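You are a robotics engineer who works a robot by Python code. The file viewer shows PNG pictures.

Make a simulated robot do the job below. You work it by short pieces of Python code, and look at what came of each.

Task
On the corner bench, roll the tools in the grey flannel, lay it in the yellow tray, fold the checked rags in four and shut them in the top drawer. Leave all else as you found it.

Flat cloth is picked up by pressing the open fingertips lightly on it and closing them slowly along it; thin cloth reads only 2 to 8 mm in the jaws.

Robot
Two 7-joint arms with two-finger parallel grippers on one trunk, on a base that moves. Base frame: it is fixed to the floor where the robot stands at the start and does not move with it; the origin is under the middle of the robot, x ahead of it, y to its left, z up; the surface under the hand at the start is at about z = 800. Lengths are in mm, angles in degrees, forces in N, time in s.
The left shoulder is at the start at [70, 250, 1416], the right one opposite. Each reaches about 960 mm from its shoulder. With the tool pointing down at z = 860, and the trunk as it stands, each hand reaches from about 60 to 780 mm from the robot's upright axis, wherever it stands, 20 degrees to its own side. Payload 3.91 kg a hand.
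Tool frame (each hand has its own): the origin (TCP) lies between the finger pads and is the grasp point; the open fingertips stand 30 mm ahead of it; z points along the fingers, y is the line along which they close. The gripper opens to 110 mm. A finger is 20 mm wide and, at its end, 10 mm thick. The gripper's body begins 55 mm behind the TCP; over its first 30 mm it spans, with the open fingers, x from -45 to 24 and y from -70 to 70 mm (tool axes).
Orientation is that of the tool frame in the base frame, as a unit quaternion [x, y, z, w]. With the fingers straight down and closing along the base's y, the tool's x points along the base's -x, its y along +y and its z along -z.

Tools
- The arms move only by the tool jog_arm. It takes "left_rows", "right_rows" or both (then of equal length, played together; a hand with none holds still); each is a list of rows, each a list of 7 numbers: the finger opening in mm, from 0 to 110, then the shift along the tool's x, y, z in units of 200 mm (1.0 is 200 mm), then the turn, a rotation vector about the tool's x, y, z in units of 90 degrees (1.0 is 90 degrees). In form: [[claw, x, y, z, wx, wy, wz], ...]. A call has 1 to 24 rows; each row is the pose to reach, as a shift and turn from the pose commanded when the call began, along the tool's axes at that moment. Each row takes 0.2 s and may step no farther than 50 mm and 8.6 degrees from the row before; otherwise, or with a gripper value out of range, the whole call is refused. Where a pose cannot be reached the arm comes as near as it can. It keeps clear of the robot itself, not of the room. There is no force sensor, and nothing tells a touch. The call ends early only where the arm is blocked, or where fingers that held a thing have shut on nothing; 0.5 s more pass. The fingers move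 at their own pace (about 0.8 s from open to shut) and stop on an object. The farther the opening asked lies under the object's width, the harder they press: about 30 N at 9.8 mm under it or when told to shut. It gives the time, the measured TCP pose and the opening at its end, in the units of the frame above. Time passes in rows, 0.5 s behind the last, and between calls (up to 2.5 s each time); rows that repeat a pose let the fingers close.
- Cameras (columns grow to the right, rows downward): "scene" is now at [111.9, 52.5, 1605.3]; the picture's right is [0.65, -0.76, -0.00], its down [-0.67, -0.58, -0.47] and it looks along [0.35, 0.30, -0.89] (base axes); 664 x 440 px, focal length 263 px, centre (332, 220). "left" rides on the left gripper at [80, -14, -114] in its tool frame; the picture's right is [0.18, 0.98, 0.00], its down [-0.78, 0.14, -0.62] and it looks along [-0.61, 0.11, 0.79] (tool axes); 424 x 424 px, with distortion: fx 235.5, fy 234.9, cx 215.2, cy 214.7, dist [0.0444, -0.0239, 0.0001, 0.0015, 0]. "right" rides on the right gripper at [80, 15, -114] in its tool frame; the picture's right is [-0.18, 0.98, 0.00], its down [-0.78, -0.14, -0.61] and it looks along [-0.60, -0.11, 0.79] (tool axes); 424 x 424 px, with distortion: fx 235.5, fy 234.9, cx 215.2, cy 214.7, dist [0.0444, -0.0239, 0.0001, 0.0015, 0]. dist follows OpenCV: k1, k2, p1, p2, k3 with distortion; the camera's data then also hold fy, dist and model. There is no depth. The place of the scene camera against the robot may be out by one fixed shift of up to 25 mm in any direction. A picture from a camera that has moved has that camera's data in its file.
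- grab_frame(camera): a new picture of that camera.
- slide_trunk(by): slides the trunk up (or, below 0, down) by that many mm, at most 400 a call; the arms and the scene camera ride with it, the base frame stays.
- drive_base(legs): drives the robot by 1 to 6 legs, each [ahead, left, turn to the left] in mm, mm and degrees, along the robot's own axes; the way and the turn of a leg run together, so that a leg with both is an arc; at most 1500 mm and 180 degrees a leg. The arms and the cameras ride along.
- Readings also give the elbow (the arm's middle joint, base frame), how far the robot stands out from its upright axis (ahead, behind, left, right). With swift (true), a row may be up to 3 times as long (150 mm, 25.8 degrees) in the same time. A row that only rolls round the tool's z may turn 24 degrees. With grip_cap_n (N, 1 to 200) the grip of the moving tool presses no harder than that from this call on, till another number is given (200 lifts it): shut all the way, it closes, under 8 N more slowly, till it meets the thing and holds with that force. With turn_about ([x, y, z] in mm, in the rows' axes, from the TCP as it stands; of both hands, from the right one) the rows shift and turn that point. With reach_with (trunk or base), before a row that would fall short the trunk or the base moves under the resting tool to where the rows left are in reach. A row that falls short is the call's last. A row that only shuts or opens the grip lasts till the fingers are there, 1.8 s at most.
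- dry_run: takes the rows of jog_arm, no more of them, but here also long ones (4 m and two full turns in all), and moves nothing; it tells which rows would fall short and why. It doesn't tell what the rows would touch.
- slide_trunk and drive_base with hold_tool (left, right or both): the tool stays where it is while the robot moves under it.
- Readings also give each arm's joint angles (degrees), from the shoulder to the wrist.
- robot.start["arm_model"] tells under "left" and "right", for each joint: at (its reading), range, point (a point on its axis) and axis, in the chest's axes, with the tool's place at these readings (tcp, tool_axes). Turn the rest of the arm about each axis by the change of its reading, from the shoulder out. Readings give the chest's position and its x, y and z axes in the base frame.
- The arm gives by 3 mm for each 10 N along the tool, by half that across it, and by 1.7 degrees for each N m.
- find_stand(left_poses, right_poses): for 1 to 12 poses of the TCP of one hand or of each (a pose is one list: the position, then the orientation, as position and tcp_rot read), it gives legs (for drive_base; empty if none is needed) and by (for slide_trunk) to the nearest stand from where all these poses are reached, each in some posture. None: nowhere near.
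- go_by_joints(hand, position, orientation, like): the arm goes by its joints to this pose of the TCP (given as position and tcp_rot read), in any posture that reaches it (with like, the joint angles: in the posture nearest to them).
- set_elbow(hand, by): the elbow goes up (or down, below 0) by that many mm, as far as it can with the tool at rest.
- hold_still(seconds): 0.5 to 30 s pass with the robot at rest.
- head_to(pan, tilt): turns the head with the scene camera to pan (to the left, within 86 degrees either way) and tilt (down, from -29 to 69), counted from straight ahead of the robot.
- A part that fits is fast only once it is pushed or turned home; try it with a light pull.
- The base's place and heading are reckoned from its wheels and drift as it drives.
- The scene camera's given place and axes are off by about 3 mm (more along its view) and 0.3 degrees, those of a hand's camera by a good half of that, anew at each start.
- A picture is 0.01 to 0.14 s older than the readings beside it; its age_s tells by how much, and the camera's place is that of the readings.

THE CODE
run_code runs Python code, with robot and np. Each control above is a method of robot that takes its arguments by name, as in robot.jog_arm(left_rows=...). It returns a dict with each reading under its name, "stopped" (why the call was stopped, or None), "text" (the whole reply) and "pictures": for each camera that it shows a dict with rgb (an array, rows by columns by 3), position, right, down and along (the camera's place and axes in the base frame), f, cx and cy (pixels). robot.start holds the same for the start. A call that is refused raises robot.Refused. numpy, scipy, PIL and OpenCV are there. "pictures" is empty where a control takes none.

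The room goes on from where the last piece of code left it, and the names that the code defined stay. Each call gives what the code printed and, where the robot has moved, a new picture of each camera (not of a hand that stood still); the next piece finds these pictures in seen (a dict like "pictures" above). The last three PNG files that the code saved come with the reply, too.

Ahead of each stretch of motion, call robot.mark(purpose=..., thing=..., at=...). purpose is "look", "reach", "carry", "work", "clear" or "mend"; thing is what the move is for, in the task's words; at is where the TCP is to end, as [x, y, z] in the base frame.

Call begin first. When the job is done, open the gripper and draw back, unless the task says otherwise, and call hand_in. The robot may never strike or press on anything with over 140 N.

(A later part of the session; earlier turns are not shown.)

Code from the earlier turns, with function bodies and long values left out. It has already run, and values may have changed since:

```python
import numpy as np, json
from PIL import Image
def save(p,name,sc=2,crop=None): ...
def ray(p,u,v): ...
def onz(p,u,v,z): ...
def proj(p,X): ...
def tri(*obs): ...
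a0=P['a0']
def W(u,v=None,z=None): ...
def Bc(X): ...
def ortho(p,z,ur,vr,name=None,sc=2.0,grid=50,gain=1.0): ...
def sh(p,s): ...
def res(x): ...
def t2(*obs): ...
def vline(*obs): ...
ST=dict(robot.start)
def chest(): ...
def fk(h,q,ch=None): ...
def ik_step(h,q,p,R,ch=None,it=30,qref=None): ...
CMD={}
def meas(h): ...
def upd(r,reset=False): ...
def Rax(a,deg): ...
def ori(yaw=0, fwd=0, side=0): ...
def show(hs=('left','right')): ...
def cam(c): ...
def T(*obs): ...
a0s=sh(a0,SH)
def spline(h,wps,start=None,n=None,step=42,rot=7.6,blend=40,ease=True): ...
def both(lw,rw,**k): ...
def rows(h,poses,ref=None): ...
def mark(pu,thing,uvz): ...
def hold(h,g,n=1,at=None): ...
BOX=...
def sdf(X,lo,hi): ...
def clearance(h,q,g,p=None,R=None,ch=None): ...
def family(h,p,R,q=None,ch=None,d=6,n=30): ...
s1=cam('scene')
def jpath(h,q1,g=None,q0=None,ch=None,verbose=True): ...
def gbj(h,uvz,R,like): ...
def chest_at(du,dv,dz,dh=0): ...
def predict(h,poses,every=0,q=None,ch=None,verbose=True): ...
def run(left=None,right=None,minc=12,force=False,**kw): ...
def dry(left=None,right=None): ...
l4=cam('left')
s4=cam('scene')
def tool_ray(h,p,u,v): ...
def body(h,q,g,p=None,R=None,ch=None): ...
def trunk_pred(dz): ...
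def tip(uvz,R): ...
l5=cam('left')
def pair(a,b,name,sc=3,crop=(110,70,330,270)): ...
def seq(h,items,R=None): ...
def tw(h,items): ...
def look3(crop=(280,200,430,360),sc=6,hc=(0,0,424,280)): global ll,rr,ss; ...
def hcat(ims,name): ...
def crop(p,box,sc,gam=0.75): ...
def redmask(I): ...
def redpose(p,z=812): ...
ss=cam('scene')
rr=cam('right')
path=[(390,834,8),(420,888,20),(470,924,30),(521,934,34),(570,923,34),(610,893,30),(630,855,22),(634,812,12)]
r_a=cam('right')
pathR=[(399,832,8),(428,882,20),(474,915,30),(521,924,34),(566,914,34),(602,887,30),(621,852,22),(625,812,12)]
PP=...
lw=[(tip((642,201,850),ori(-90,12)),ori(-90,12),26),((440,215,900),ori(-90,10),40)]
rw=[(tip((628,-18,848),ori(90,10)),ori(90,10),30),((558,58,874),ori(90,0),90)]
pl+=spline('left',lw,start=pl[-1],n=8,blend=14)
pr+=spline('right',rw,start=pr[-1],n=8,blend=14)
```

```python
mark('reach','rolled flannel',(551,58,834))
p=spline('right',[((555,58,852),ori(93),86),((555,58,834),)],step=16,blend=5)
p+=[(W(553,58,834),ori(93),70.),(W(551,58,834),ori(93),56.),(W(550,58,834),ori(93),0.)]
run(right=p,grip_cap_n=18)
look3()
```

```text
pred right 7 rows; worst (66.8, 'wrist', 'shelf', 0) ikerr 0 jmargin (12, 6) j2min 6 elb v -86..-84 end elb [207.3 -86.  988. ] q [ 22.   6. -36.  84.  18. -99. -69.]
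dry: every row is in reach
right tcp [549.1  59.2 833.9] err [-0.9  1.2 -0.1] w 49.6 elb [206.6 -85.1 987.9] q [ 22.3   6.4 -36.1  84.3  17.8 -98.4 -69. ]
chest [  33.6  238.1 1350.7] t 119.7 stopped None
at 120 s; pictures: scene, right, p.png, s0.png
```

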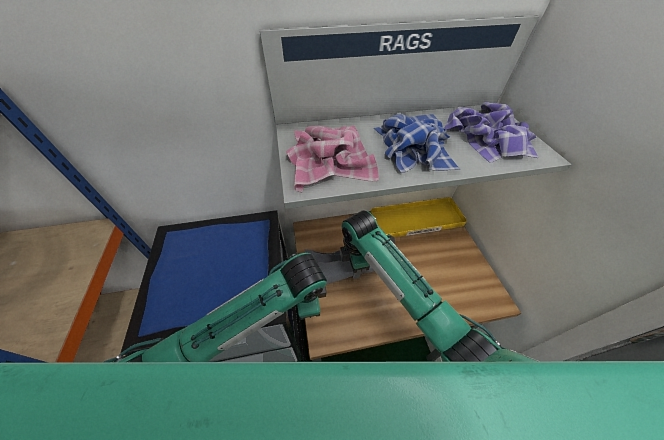

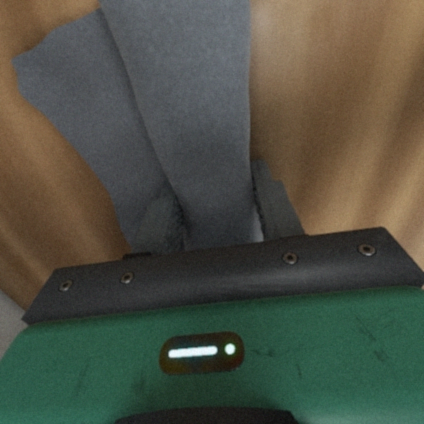

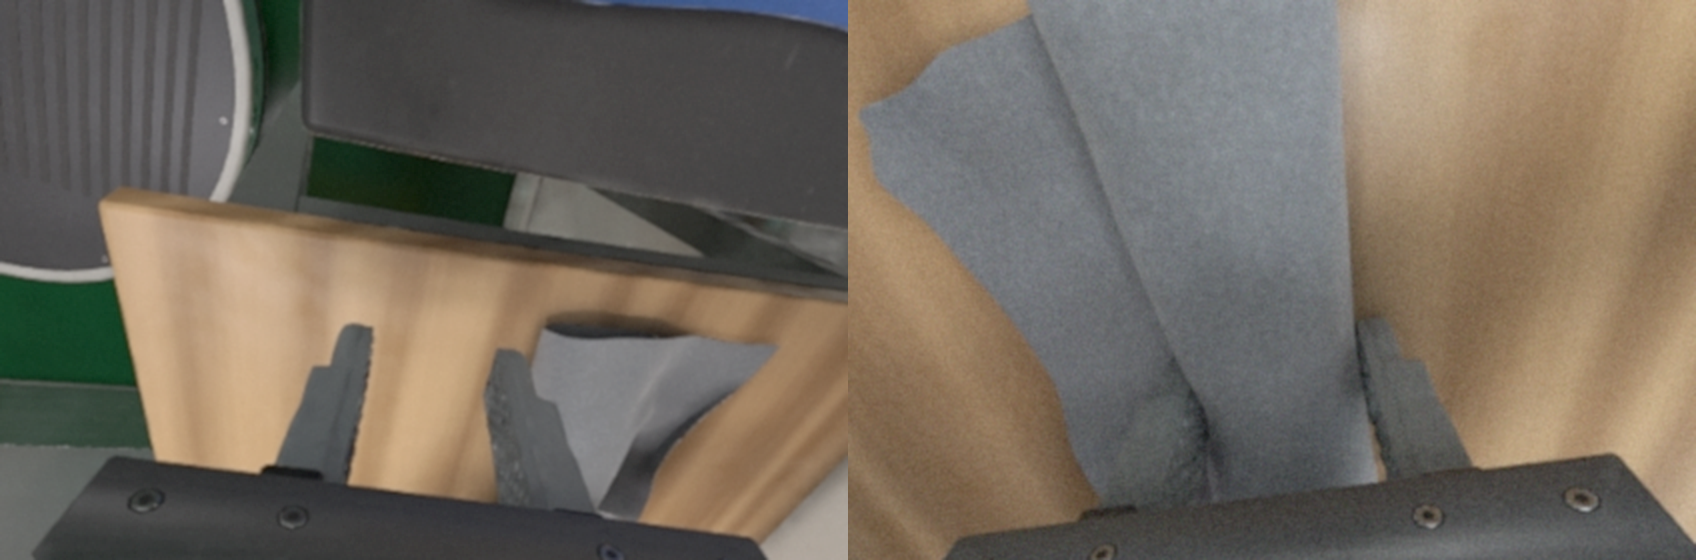

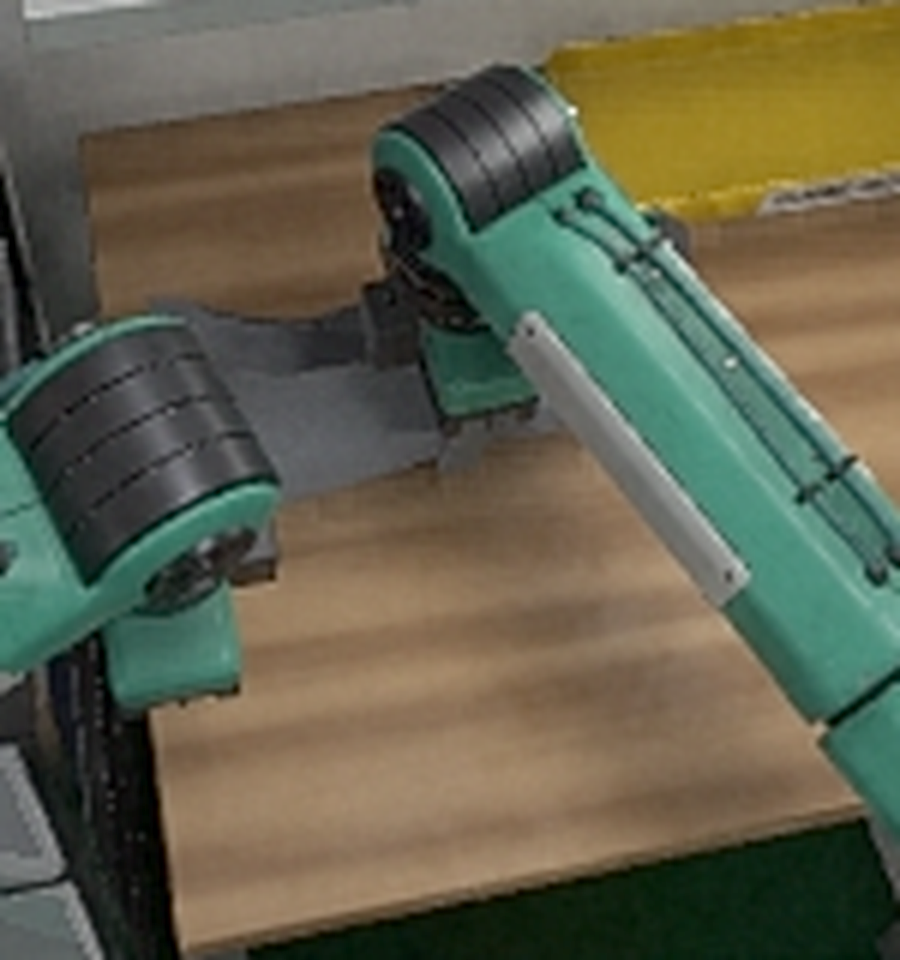

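```python
BOX['tray']=((646,-386,780),(782,-60,833))
mark('carry','rolled flannel to the yellow tray',tip((590,-247,856),ori(90,4)))
p=spline('right',tw('right',[((553,54,860),ori(93,0)),((590,-247,858),ori(90,4))]),step=32,blend=30)
run(right=p)
look3((290,190,500,330),5)
```

```text
pred right 13 rows; worst (33.0, 'cam', 'wallR', 12) ikerr 0 jmargin (9, 6) j2min 6 elb v -231..-88 end elb [ 203.5 -230.7 1045. ] q [ 29.  27. -19.  76.  32. -94. -91.]
dry: every row is in reach
right tcp [ 587.6 -245.4  886.9] err [-0.3  1.6 -1. ] w 37.8 elb [ 202.  -228.6 1045. ] q [ 28.9  26.8 -19.2  76.7  32.2 -93.8 -90.7]
chest [  33.8  236.8 1350.2] t 123.9 stopped None
at 124 s; pictures: scene, right, p.png, s0.png
```

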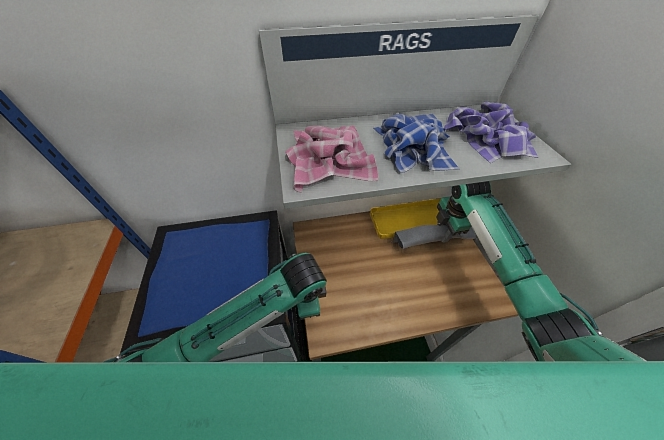

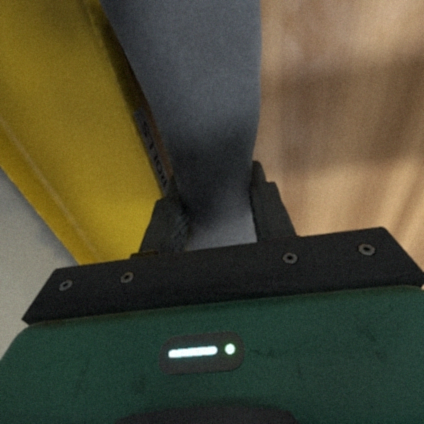

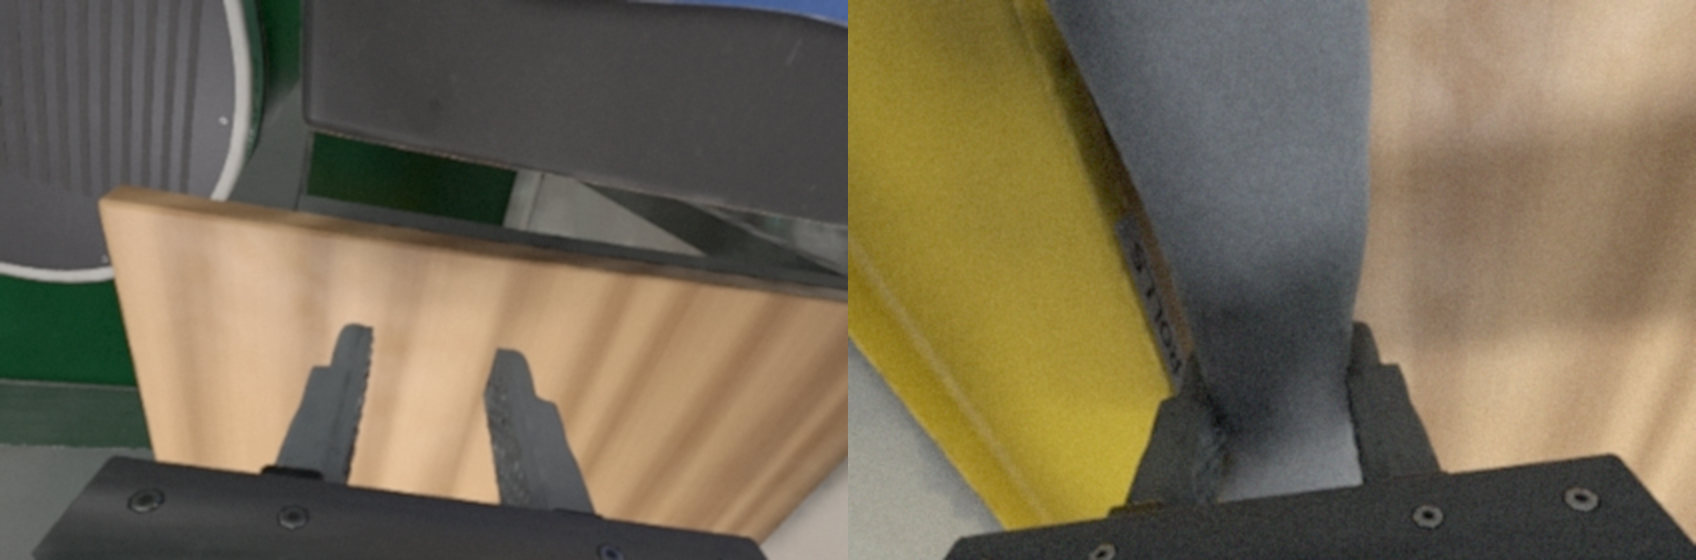

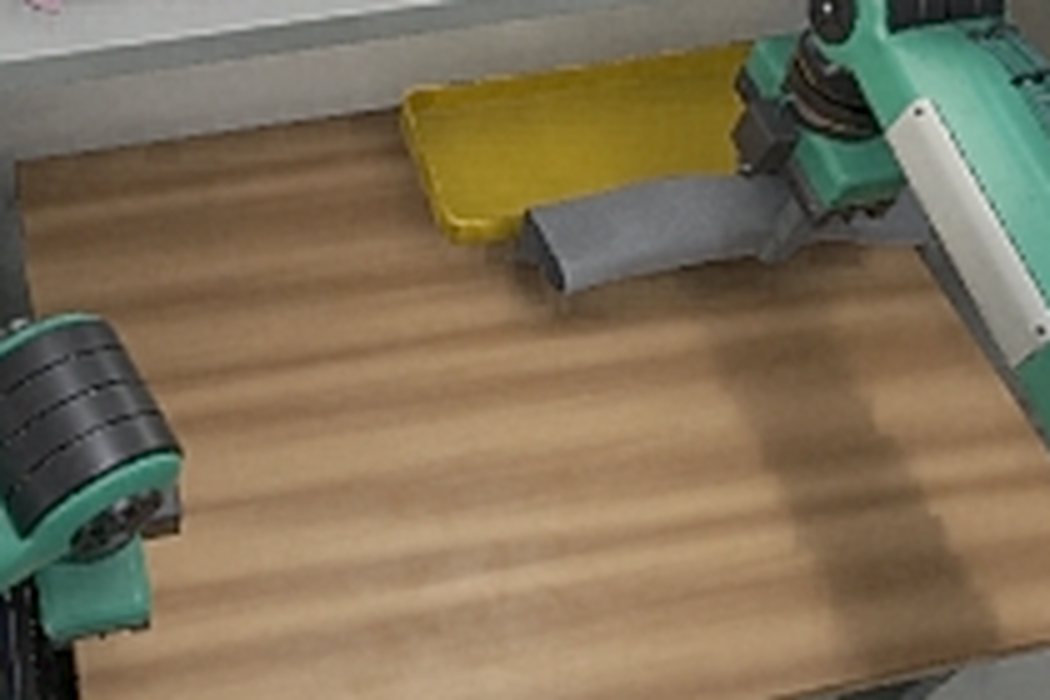

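```python
def onv(p,u,v,vv):
    o,d=ray(p,u,v); o,d=Bc(o),Bc(d); return o+d*(vv-o[1])/d[1]
def onu(p,u,v,uu):
    o,d=ray(p,u,v); o,d=Bc(o),Bc(d); return o+d*(uu-o[0])/d[0]
for n,(x,y) in dict(front=(566,293),top_rear=(527,211),tail=(511,256)).items():
    print(n,[onv(ss,290+x/5,190+y/5,v) for v in (-85,-95)])
crop(ss,(380,205,490,265),11).save('s0.png')
p=spline('right',tw('right',[((640,-247,854),ori(90,8)),((692,-247,848),ori(90,12)),((726,-247,815),ori(90,14))]),step=20,blend=14)
predict('right',p,2); dry(right=p)
```

```text
front [array([538.1, -85. , 902.9]), array([551.3, -95. , 880.5])]
top_rear [array([603.3, -85. , 899.6]), array([618.7, -95. , 877.1])]
tail [array([605.9, -85. , 847. ]), array([621.4, -95. , 822.7])]
  right 1 tcp [ 616.7 -247.   885.4] elb [ 223.9 -223.8 1049.7] q [ 32.  25. -20.  71.  31. -90. -92.] (33.0, 'cam', 'wallR')
  right 3 tcp [ 652.6 -247.   881.6] elb [ 250.3 -212.8 1059.2] q [ 36.  23. -20.  64.  30. -85. -94.] (33.0, 'cam', 'wallR')
  right 5 tcp [ 686.9 -247.   874.1] elb [ 277.1 -200.3 1071.3] q [ 40.  20. -21.  56.  29. -79. -96.] (33.0, 'cam', 'wallR')
  right 7 tcp [ 713.  -247.   849.9] elb [ 303.8 -184.5 1085.2] q [ 44.  17. -22.  45.  29. -72. -99.] (33.0, 'cam', 'wallR')
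 pred right 9 rows; worst (29.2, 'body', 'wallB', 8) ikerr 0 jmargin (22, 6) j2min 16 elb v -229..-181 end elb [ 310.4 -180.5 1089.3] q [  45.   16.  -22.   42.   29.  -70. -100.]
dry: every row is in reach
at 127 s; pictures: scene, s0.png
```

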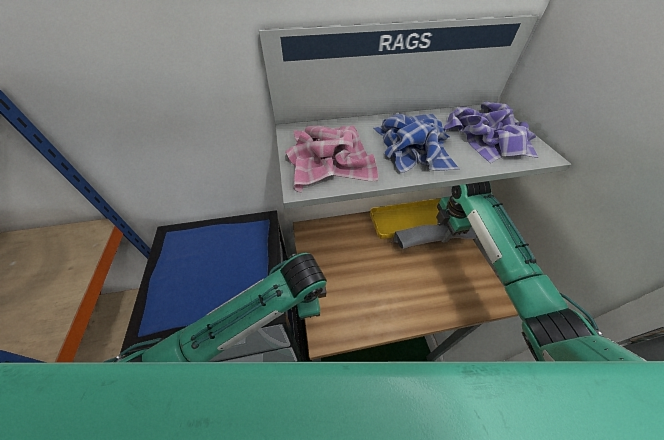

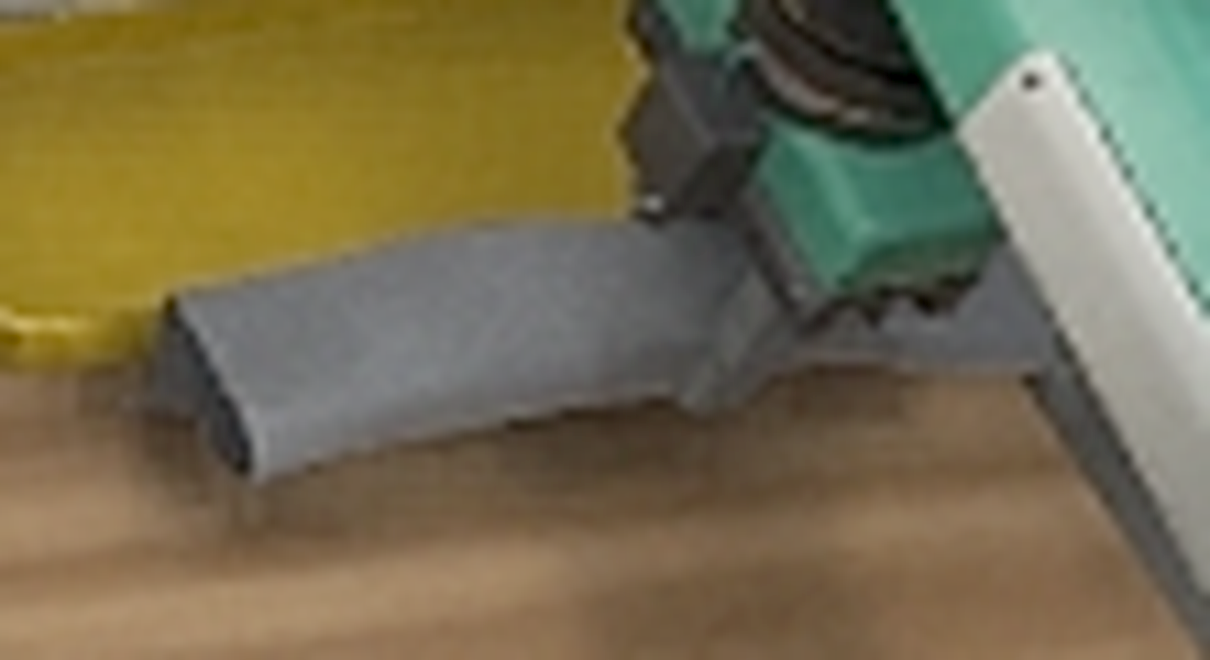

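```python
mark('carry','rolled flannel into the yellow tray',tip((726,-244,812),ori(90,11)))
p=spline('right',tw('right',[((640,-245,850),ori(90,6)),((690,-244,843),ori(90,9)),((708,-244,822),ori(90,10)),((728,-244,812),ori(90,11))]),step=20,blend=10)
run(right=p)
rr=cam('right'); ss=cam('scene'); save(rr,'r.png',2); crop(ss,(360,185,490,255),9).save('s0.png')
```

```text
pred right 9 rows; worst (22.2, 'body', 'wallB', 8) ikerr 0 jmargin (22, 6) j2min 15 elb v -228..-173 end elb [ 327.4 -173.3 1102.9] q [  48.   15.  -23.   36.   28.  -70. -101.]
dry: every row is in reach
right tcp [ 724.9 -242.1  845.3] err [2.7 1.9 3.9] w 38.1 elb [ 326.1 -172.4 1103. ] q [  47.8   14.9  -23.2   37.7   29.2  -70.3 -100.4]
chest [  34.   237.5 1350.2] t 129.2 stopped None
at 129 s; pictures: scene, right, r.png, s0.png
```

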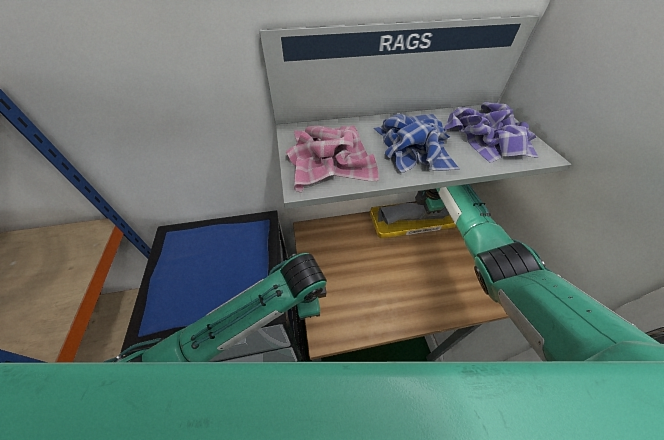

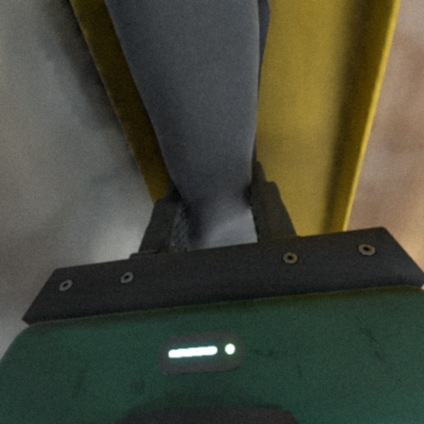

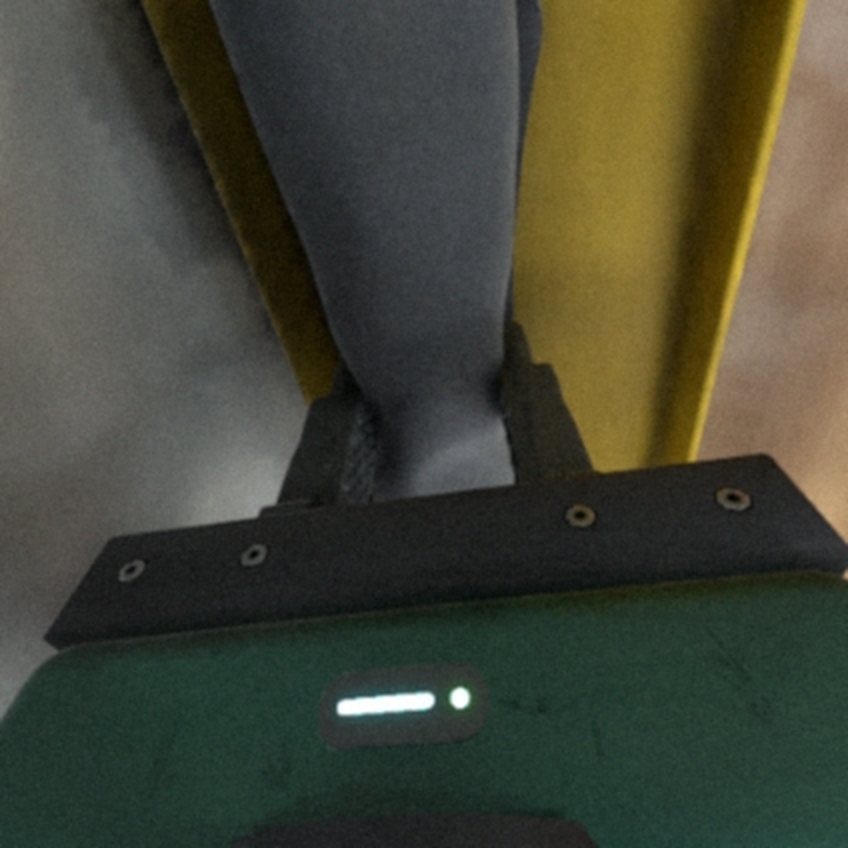

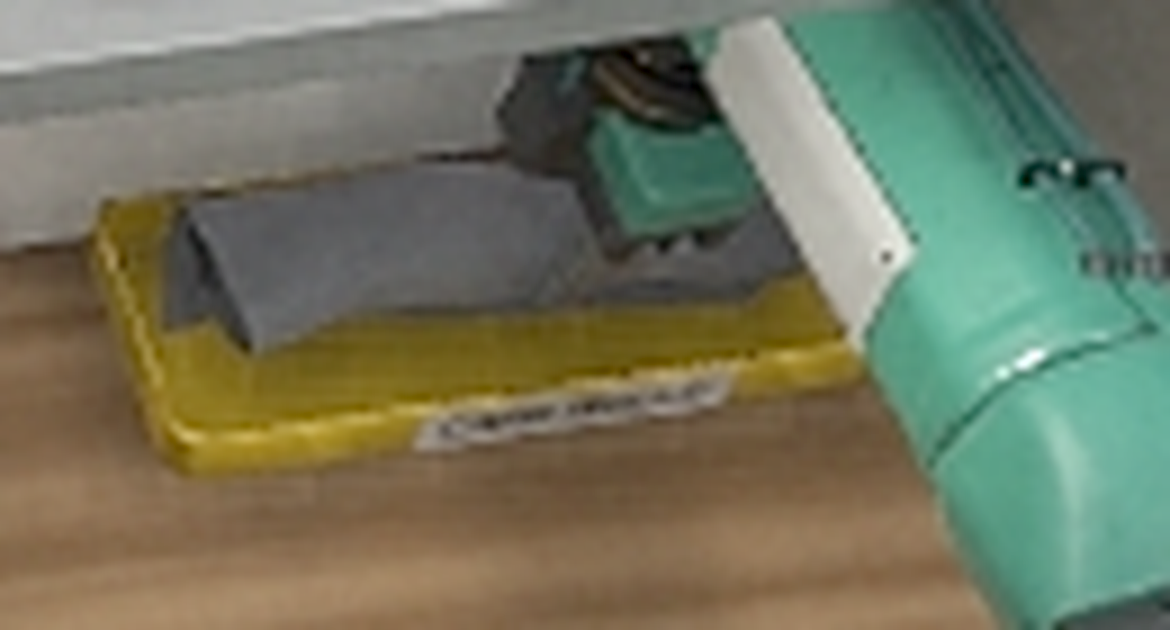

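```python
mark('clear','rolled flannel in the yellow tray',(430,-90,900))
R_=CMD['right'][1]
p=seq('right',[(tip((728,-244,815),R_),46),(tip((728,-244,816),R_),56)])
p+=spline('right',[(tip((719,-244,866),R_),None,58),((430,-90,900),ori(45,20),50)],start=p[-1],step=38,blend=16)
run(right=p)
ss=cam('scene'); rr=cam('right'); crop(ss,(360,185,490,255),9).save('s0.png'); crop(ss,(270,90,580,210),5,1.0).save('s1.png')
```

```text
pred right 13 rows; worst (22.2, 'body', 'wallB', 0) ikerr 0 jmargin (23, 6) j2min 15 elb v -199..-125 end elb [  12.1 -125.   964.4] q [ -5.  16. -10. 120.  14. -91. -39.]
dry: every row is in reach
right tcp [429.7 -89.2 899.5] err [-0.3  0.8 -0.5] w 50.6 elb [  11.4 -109.2  962.2] q [ -5.9  14.1  -8.5 120.1  12.4 -91.3 -41.4]
chest [  32.4  237.4 1350.8] t 132.6 stopped None
at 133 s; pictures: scene, right, s0.png, s1.png
```

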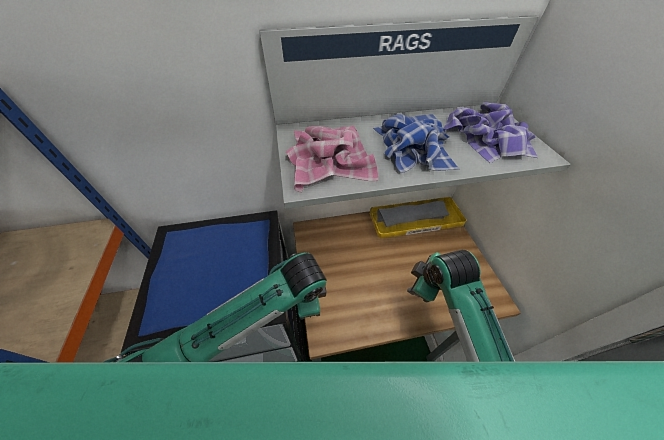

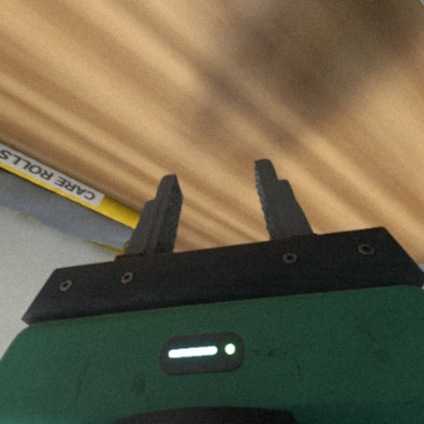

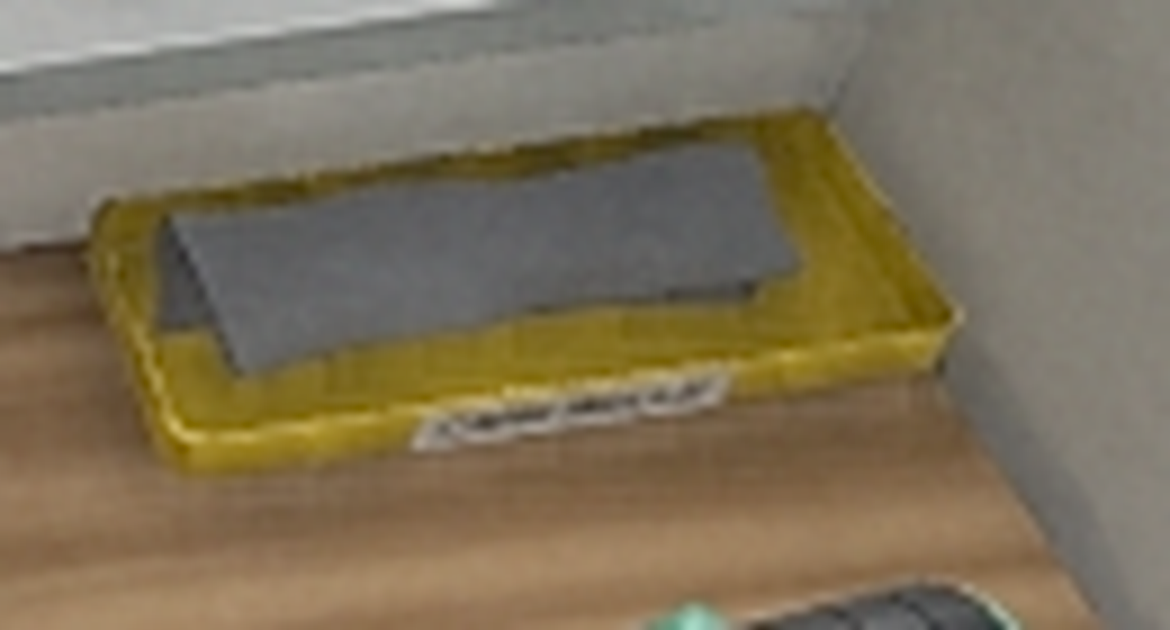

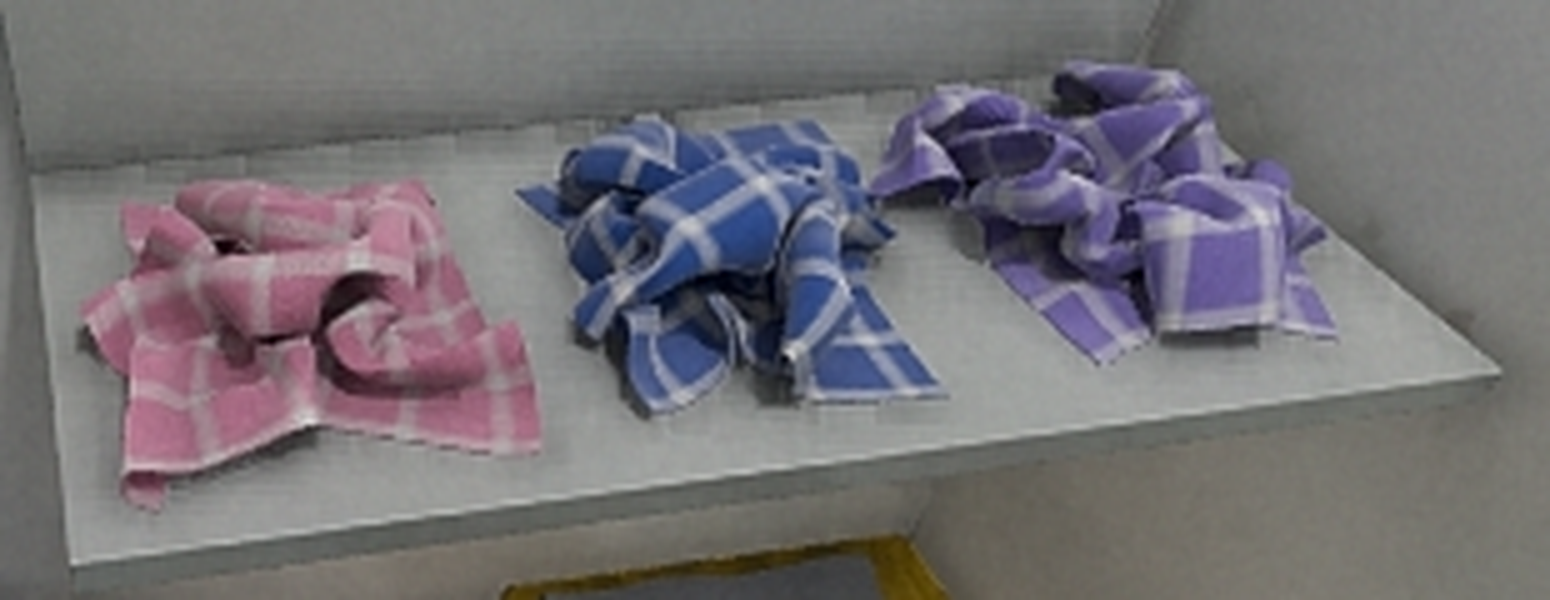

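```python
# average several frames for less grain
def avgcam(c,n=6):
    ps=[cam(c) for _ in range(n)]; q=dict(ps[0]); q['rgb']=np.mean([np.asarray(p['rgb'],float) for p in ps],0).astype(np.uint8); return q
sa=avgcam('scene'); print(ST['clock'])
ortho(sa,1207,(480,800),(-400,240),'o1.png',2.6,grid=50)
ortho(a0s,1207,(480,800),(-400,240),'o2.png',2.6,grid=50)
crop(sa,(360,185,490,255),9).save('s0.png')
```

```text
132.6
at 133 s; pictures: o1.png, o2.png, s0.png
```

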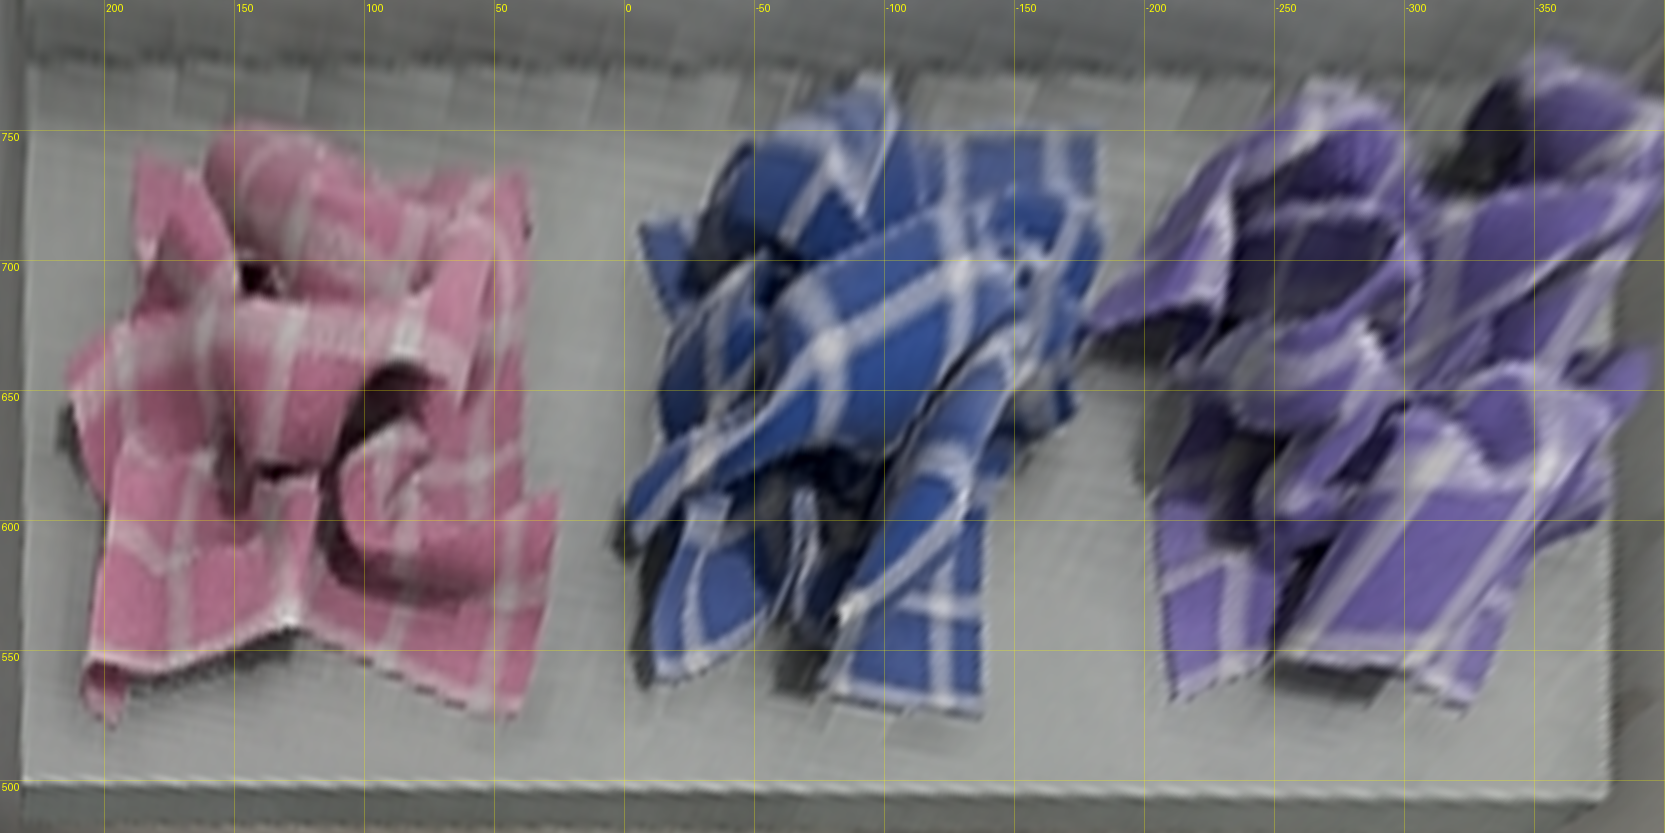

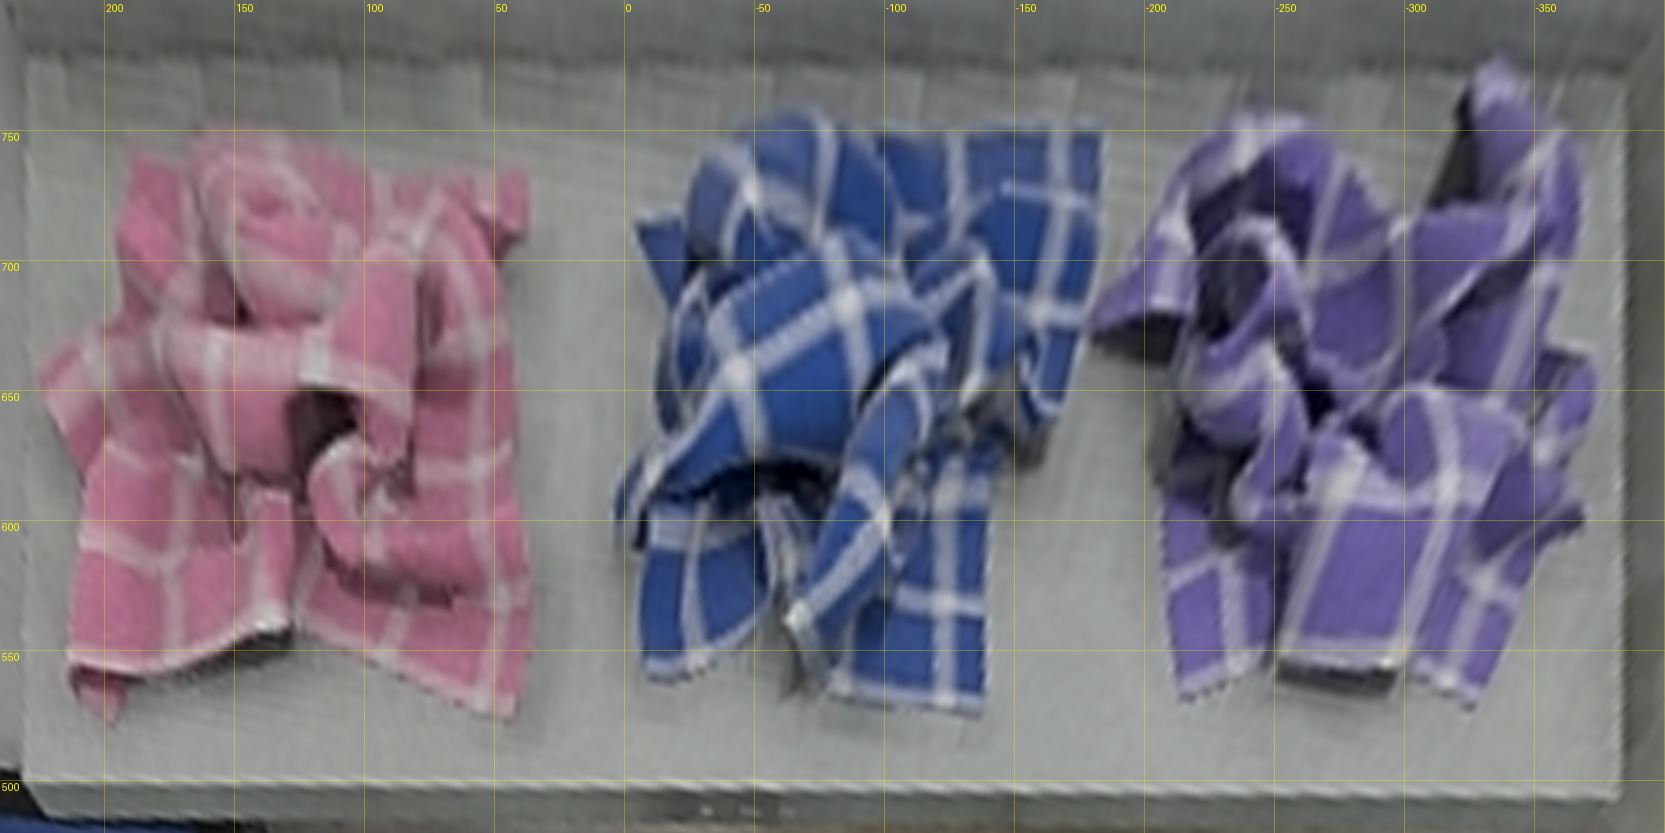

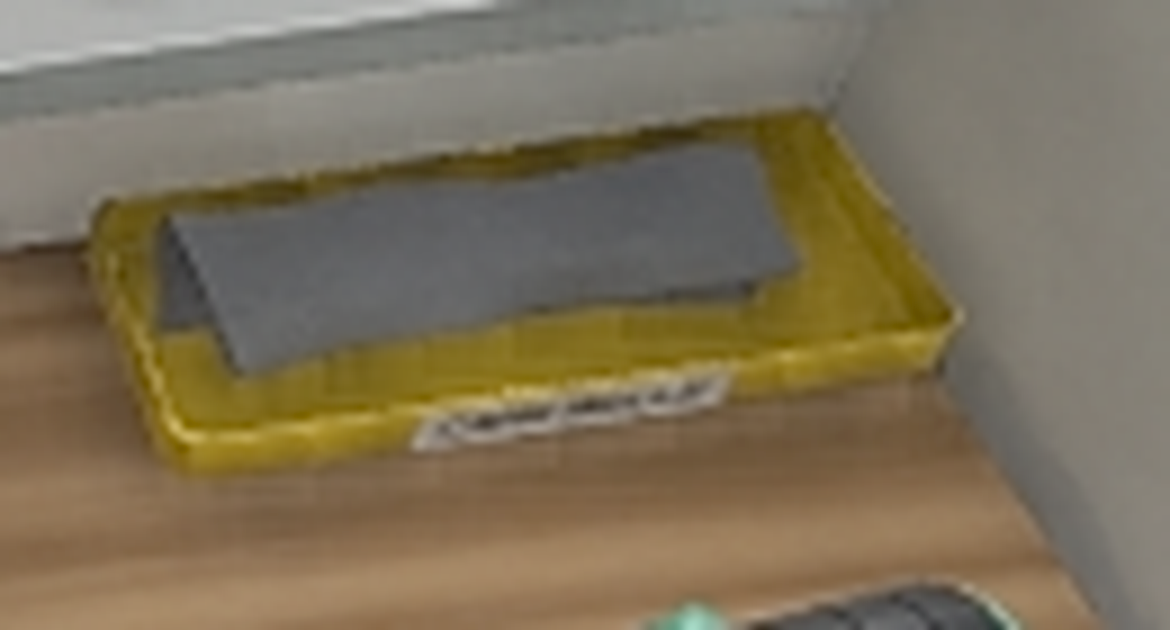

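```python
hcat([crop(s1,(90,310,270,365),6,0.8),crop(a0,(30,355,230,420),5,0.8)],'s0.png')
hcat([crop(l4,(130,0,230,80),8,0.8),crop(l5,(150,0,250,60),8,0.8)],'p.png')
ll=cam('left'); save(ll,'l.png',2)
```

```text
at 133 s; pictures: p.png, l.png
```

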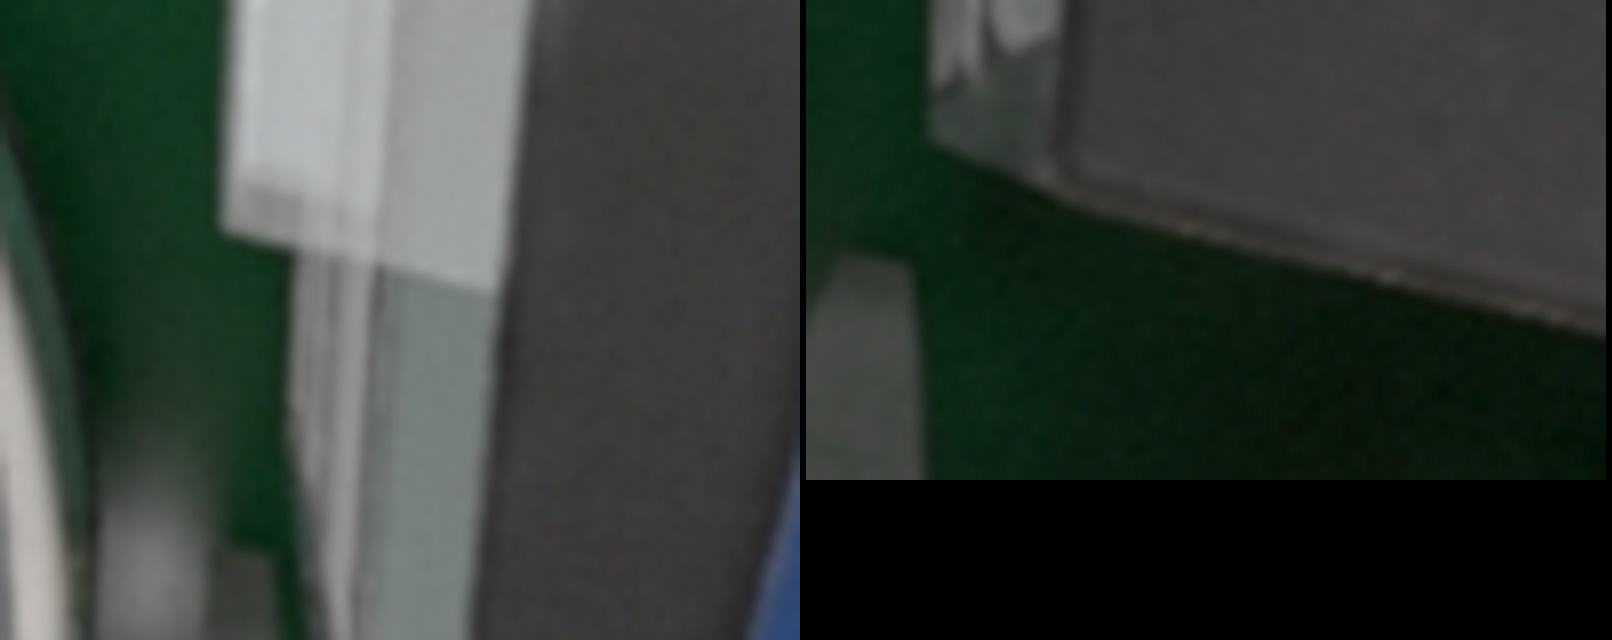

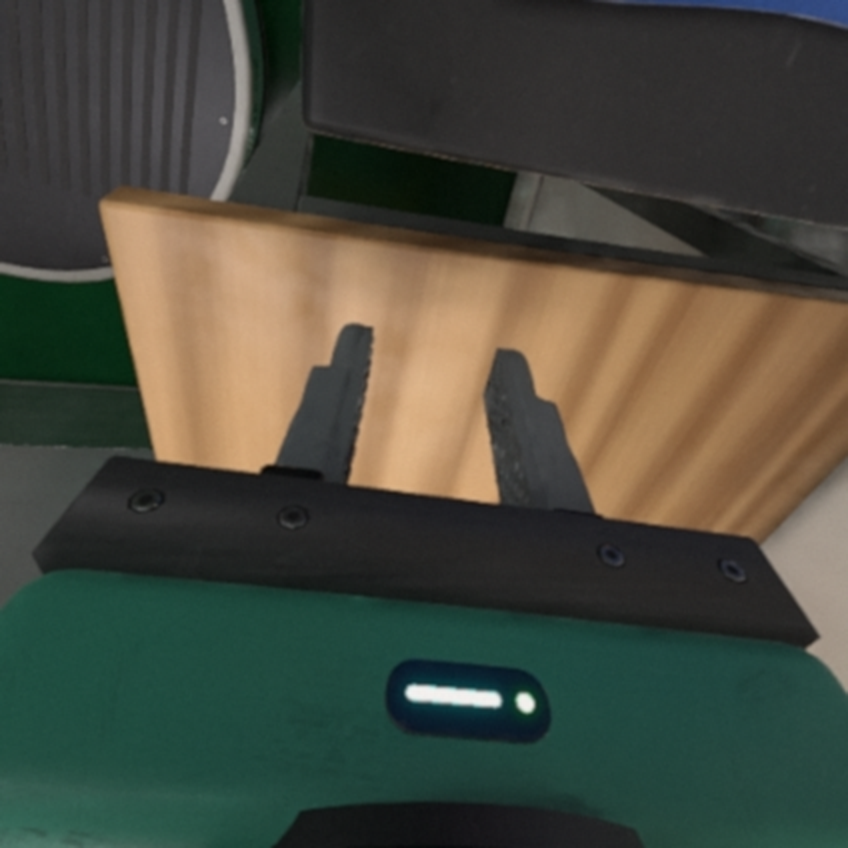

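```python
A=crop(s1,(80,320,270,365),8,0.8); Bq=crop(a0,(30,355,230,420),8,0.8); Cq=crop(s4,(120,320,310,365),8,0.8)
def vcat(ims,name):
    I=Image.new('RGB',(max(i.width for i in ims),sum(i.height for i in ims)+6*len(ims))); y=0
    for i in ims: I.paste(i,(0,y)); y+=i.height+6
    I.save(name)
vcat([A,Bq,Cq],'d.png')
```

```text
at 133 s; pictures: d.png
```

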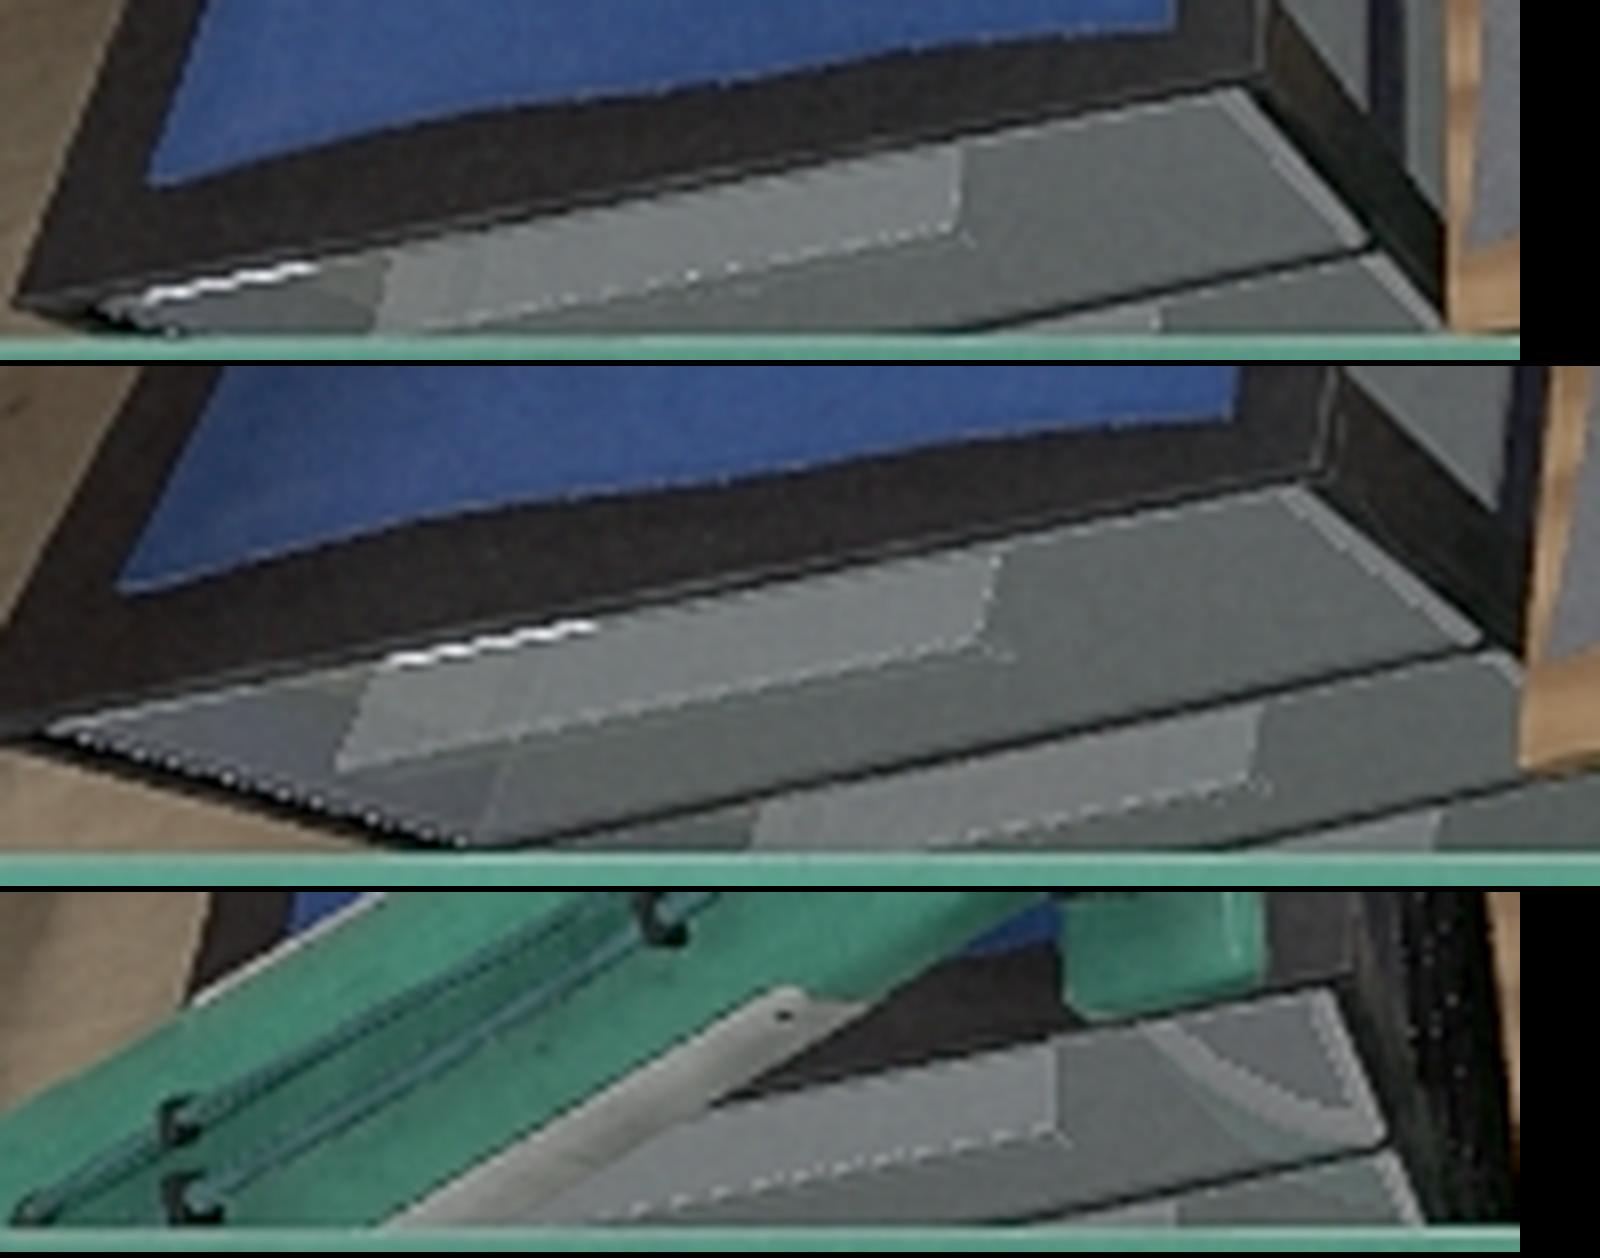

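```python
def o3(p1,p2,p3): return [(s1,80+p1[0]/8-.5,320+p1[1]/8-.5),(a0s,30+p2[0]/8-.5,355+(p2[1]-366)/8-.5),(s4,120+p3[0]/8-.5,320+(p3[1]-892)/8-.5)]
for n,o,lp in [('outer r',o3((953,228),(982,640),(1055,1127)),(130+222/8,232/8)),('inner r',o3((962,150),(1003,555),(1057,1045)),(130+495/8,297/8)),('lip bottom',o3((975,243),(1015,657),(1070,1143)),None),('front tr',o3((1240,87),(1305,483),(1335,990)),None),('front br',o3((1368,242),(1482,638),(1388,1137)),None),('top corner',o3((1265,70),(1325,465),(1355,970)),(181,166))]:
    print(n,T(*o),T(*(o+[(l4,)+lp])) if lp else '')
for z in (860,870,880): print(z,'outer l',Bc(onz(a0s,30+338/8,355+(772-366)/8,z)),'front tl',Bc(onz(a0s,30+50/8,355+(730-366)/8,z)))
```

```text
outer r (array([375.5, 386.1, 863.6]), [0.6, 0.5, 0.5]) (array([374.5, 382.4, 870.3]), [2.1, 1.5, 2.0, 4.9])
inner r (array([399.6, 384.7, 866.6]), [0.8, 1.5, 1.5]) (array([399. , 381.6, 872.4]), [2.2, 2.7, 1.4, 4.8])
lip bottom (array([375.6, 386.1, 842.5]), [1.2, 1.0, 0.6]) 
front tr (array([398.1, 289.2, 876.6]), [1.3, 0.8, 0.7]) 
front br (array([398.4, 292.9, 679.3]), [0.4, 0.5, 0.9]) 
top corner (array([401. , 281. , 881.1]), [0.2, 0.3, 0.2]) (array([400.6, 279.8, 884.7]), [0.8, 1.1, 1.1, 2.6])
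860 outer l [375.2 568.6 860. ] front tl [404.  660.7 860. ]
870 outer l [372.  560.9 870. ] front tl [400.4 651.9 870. ]
880 outer l [368.8 553.2 880. ] front tl [396.8 643.  880. ]
at 133 s; pictures: none, as the robot has not moved
```

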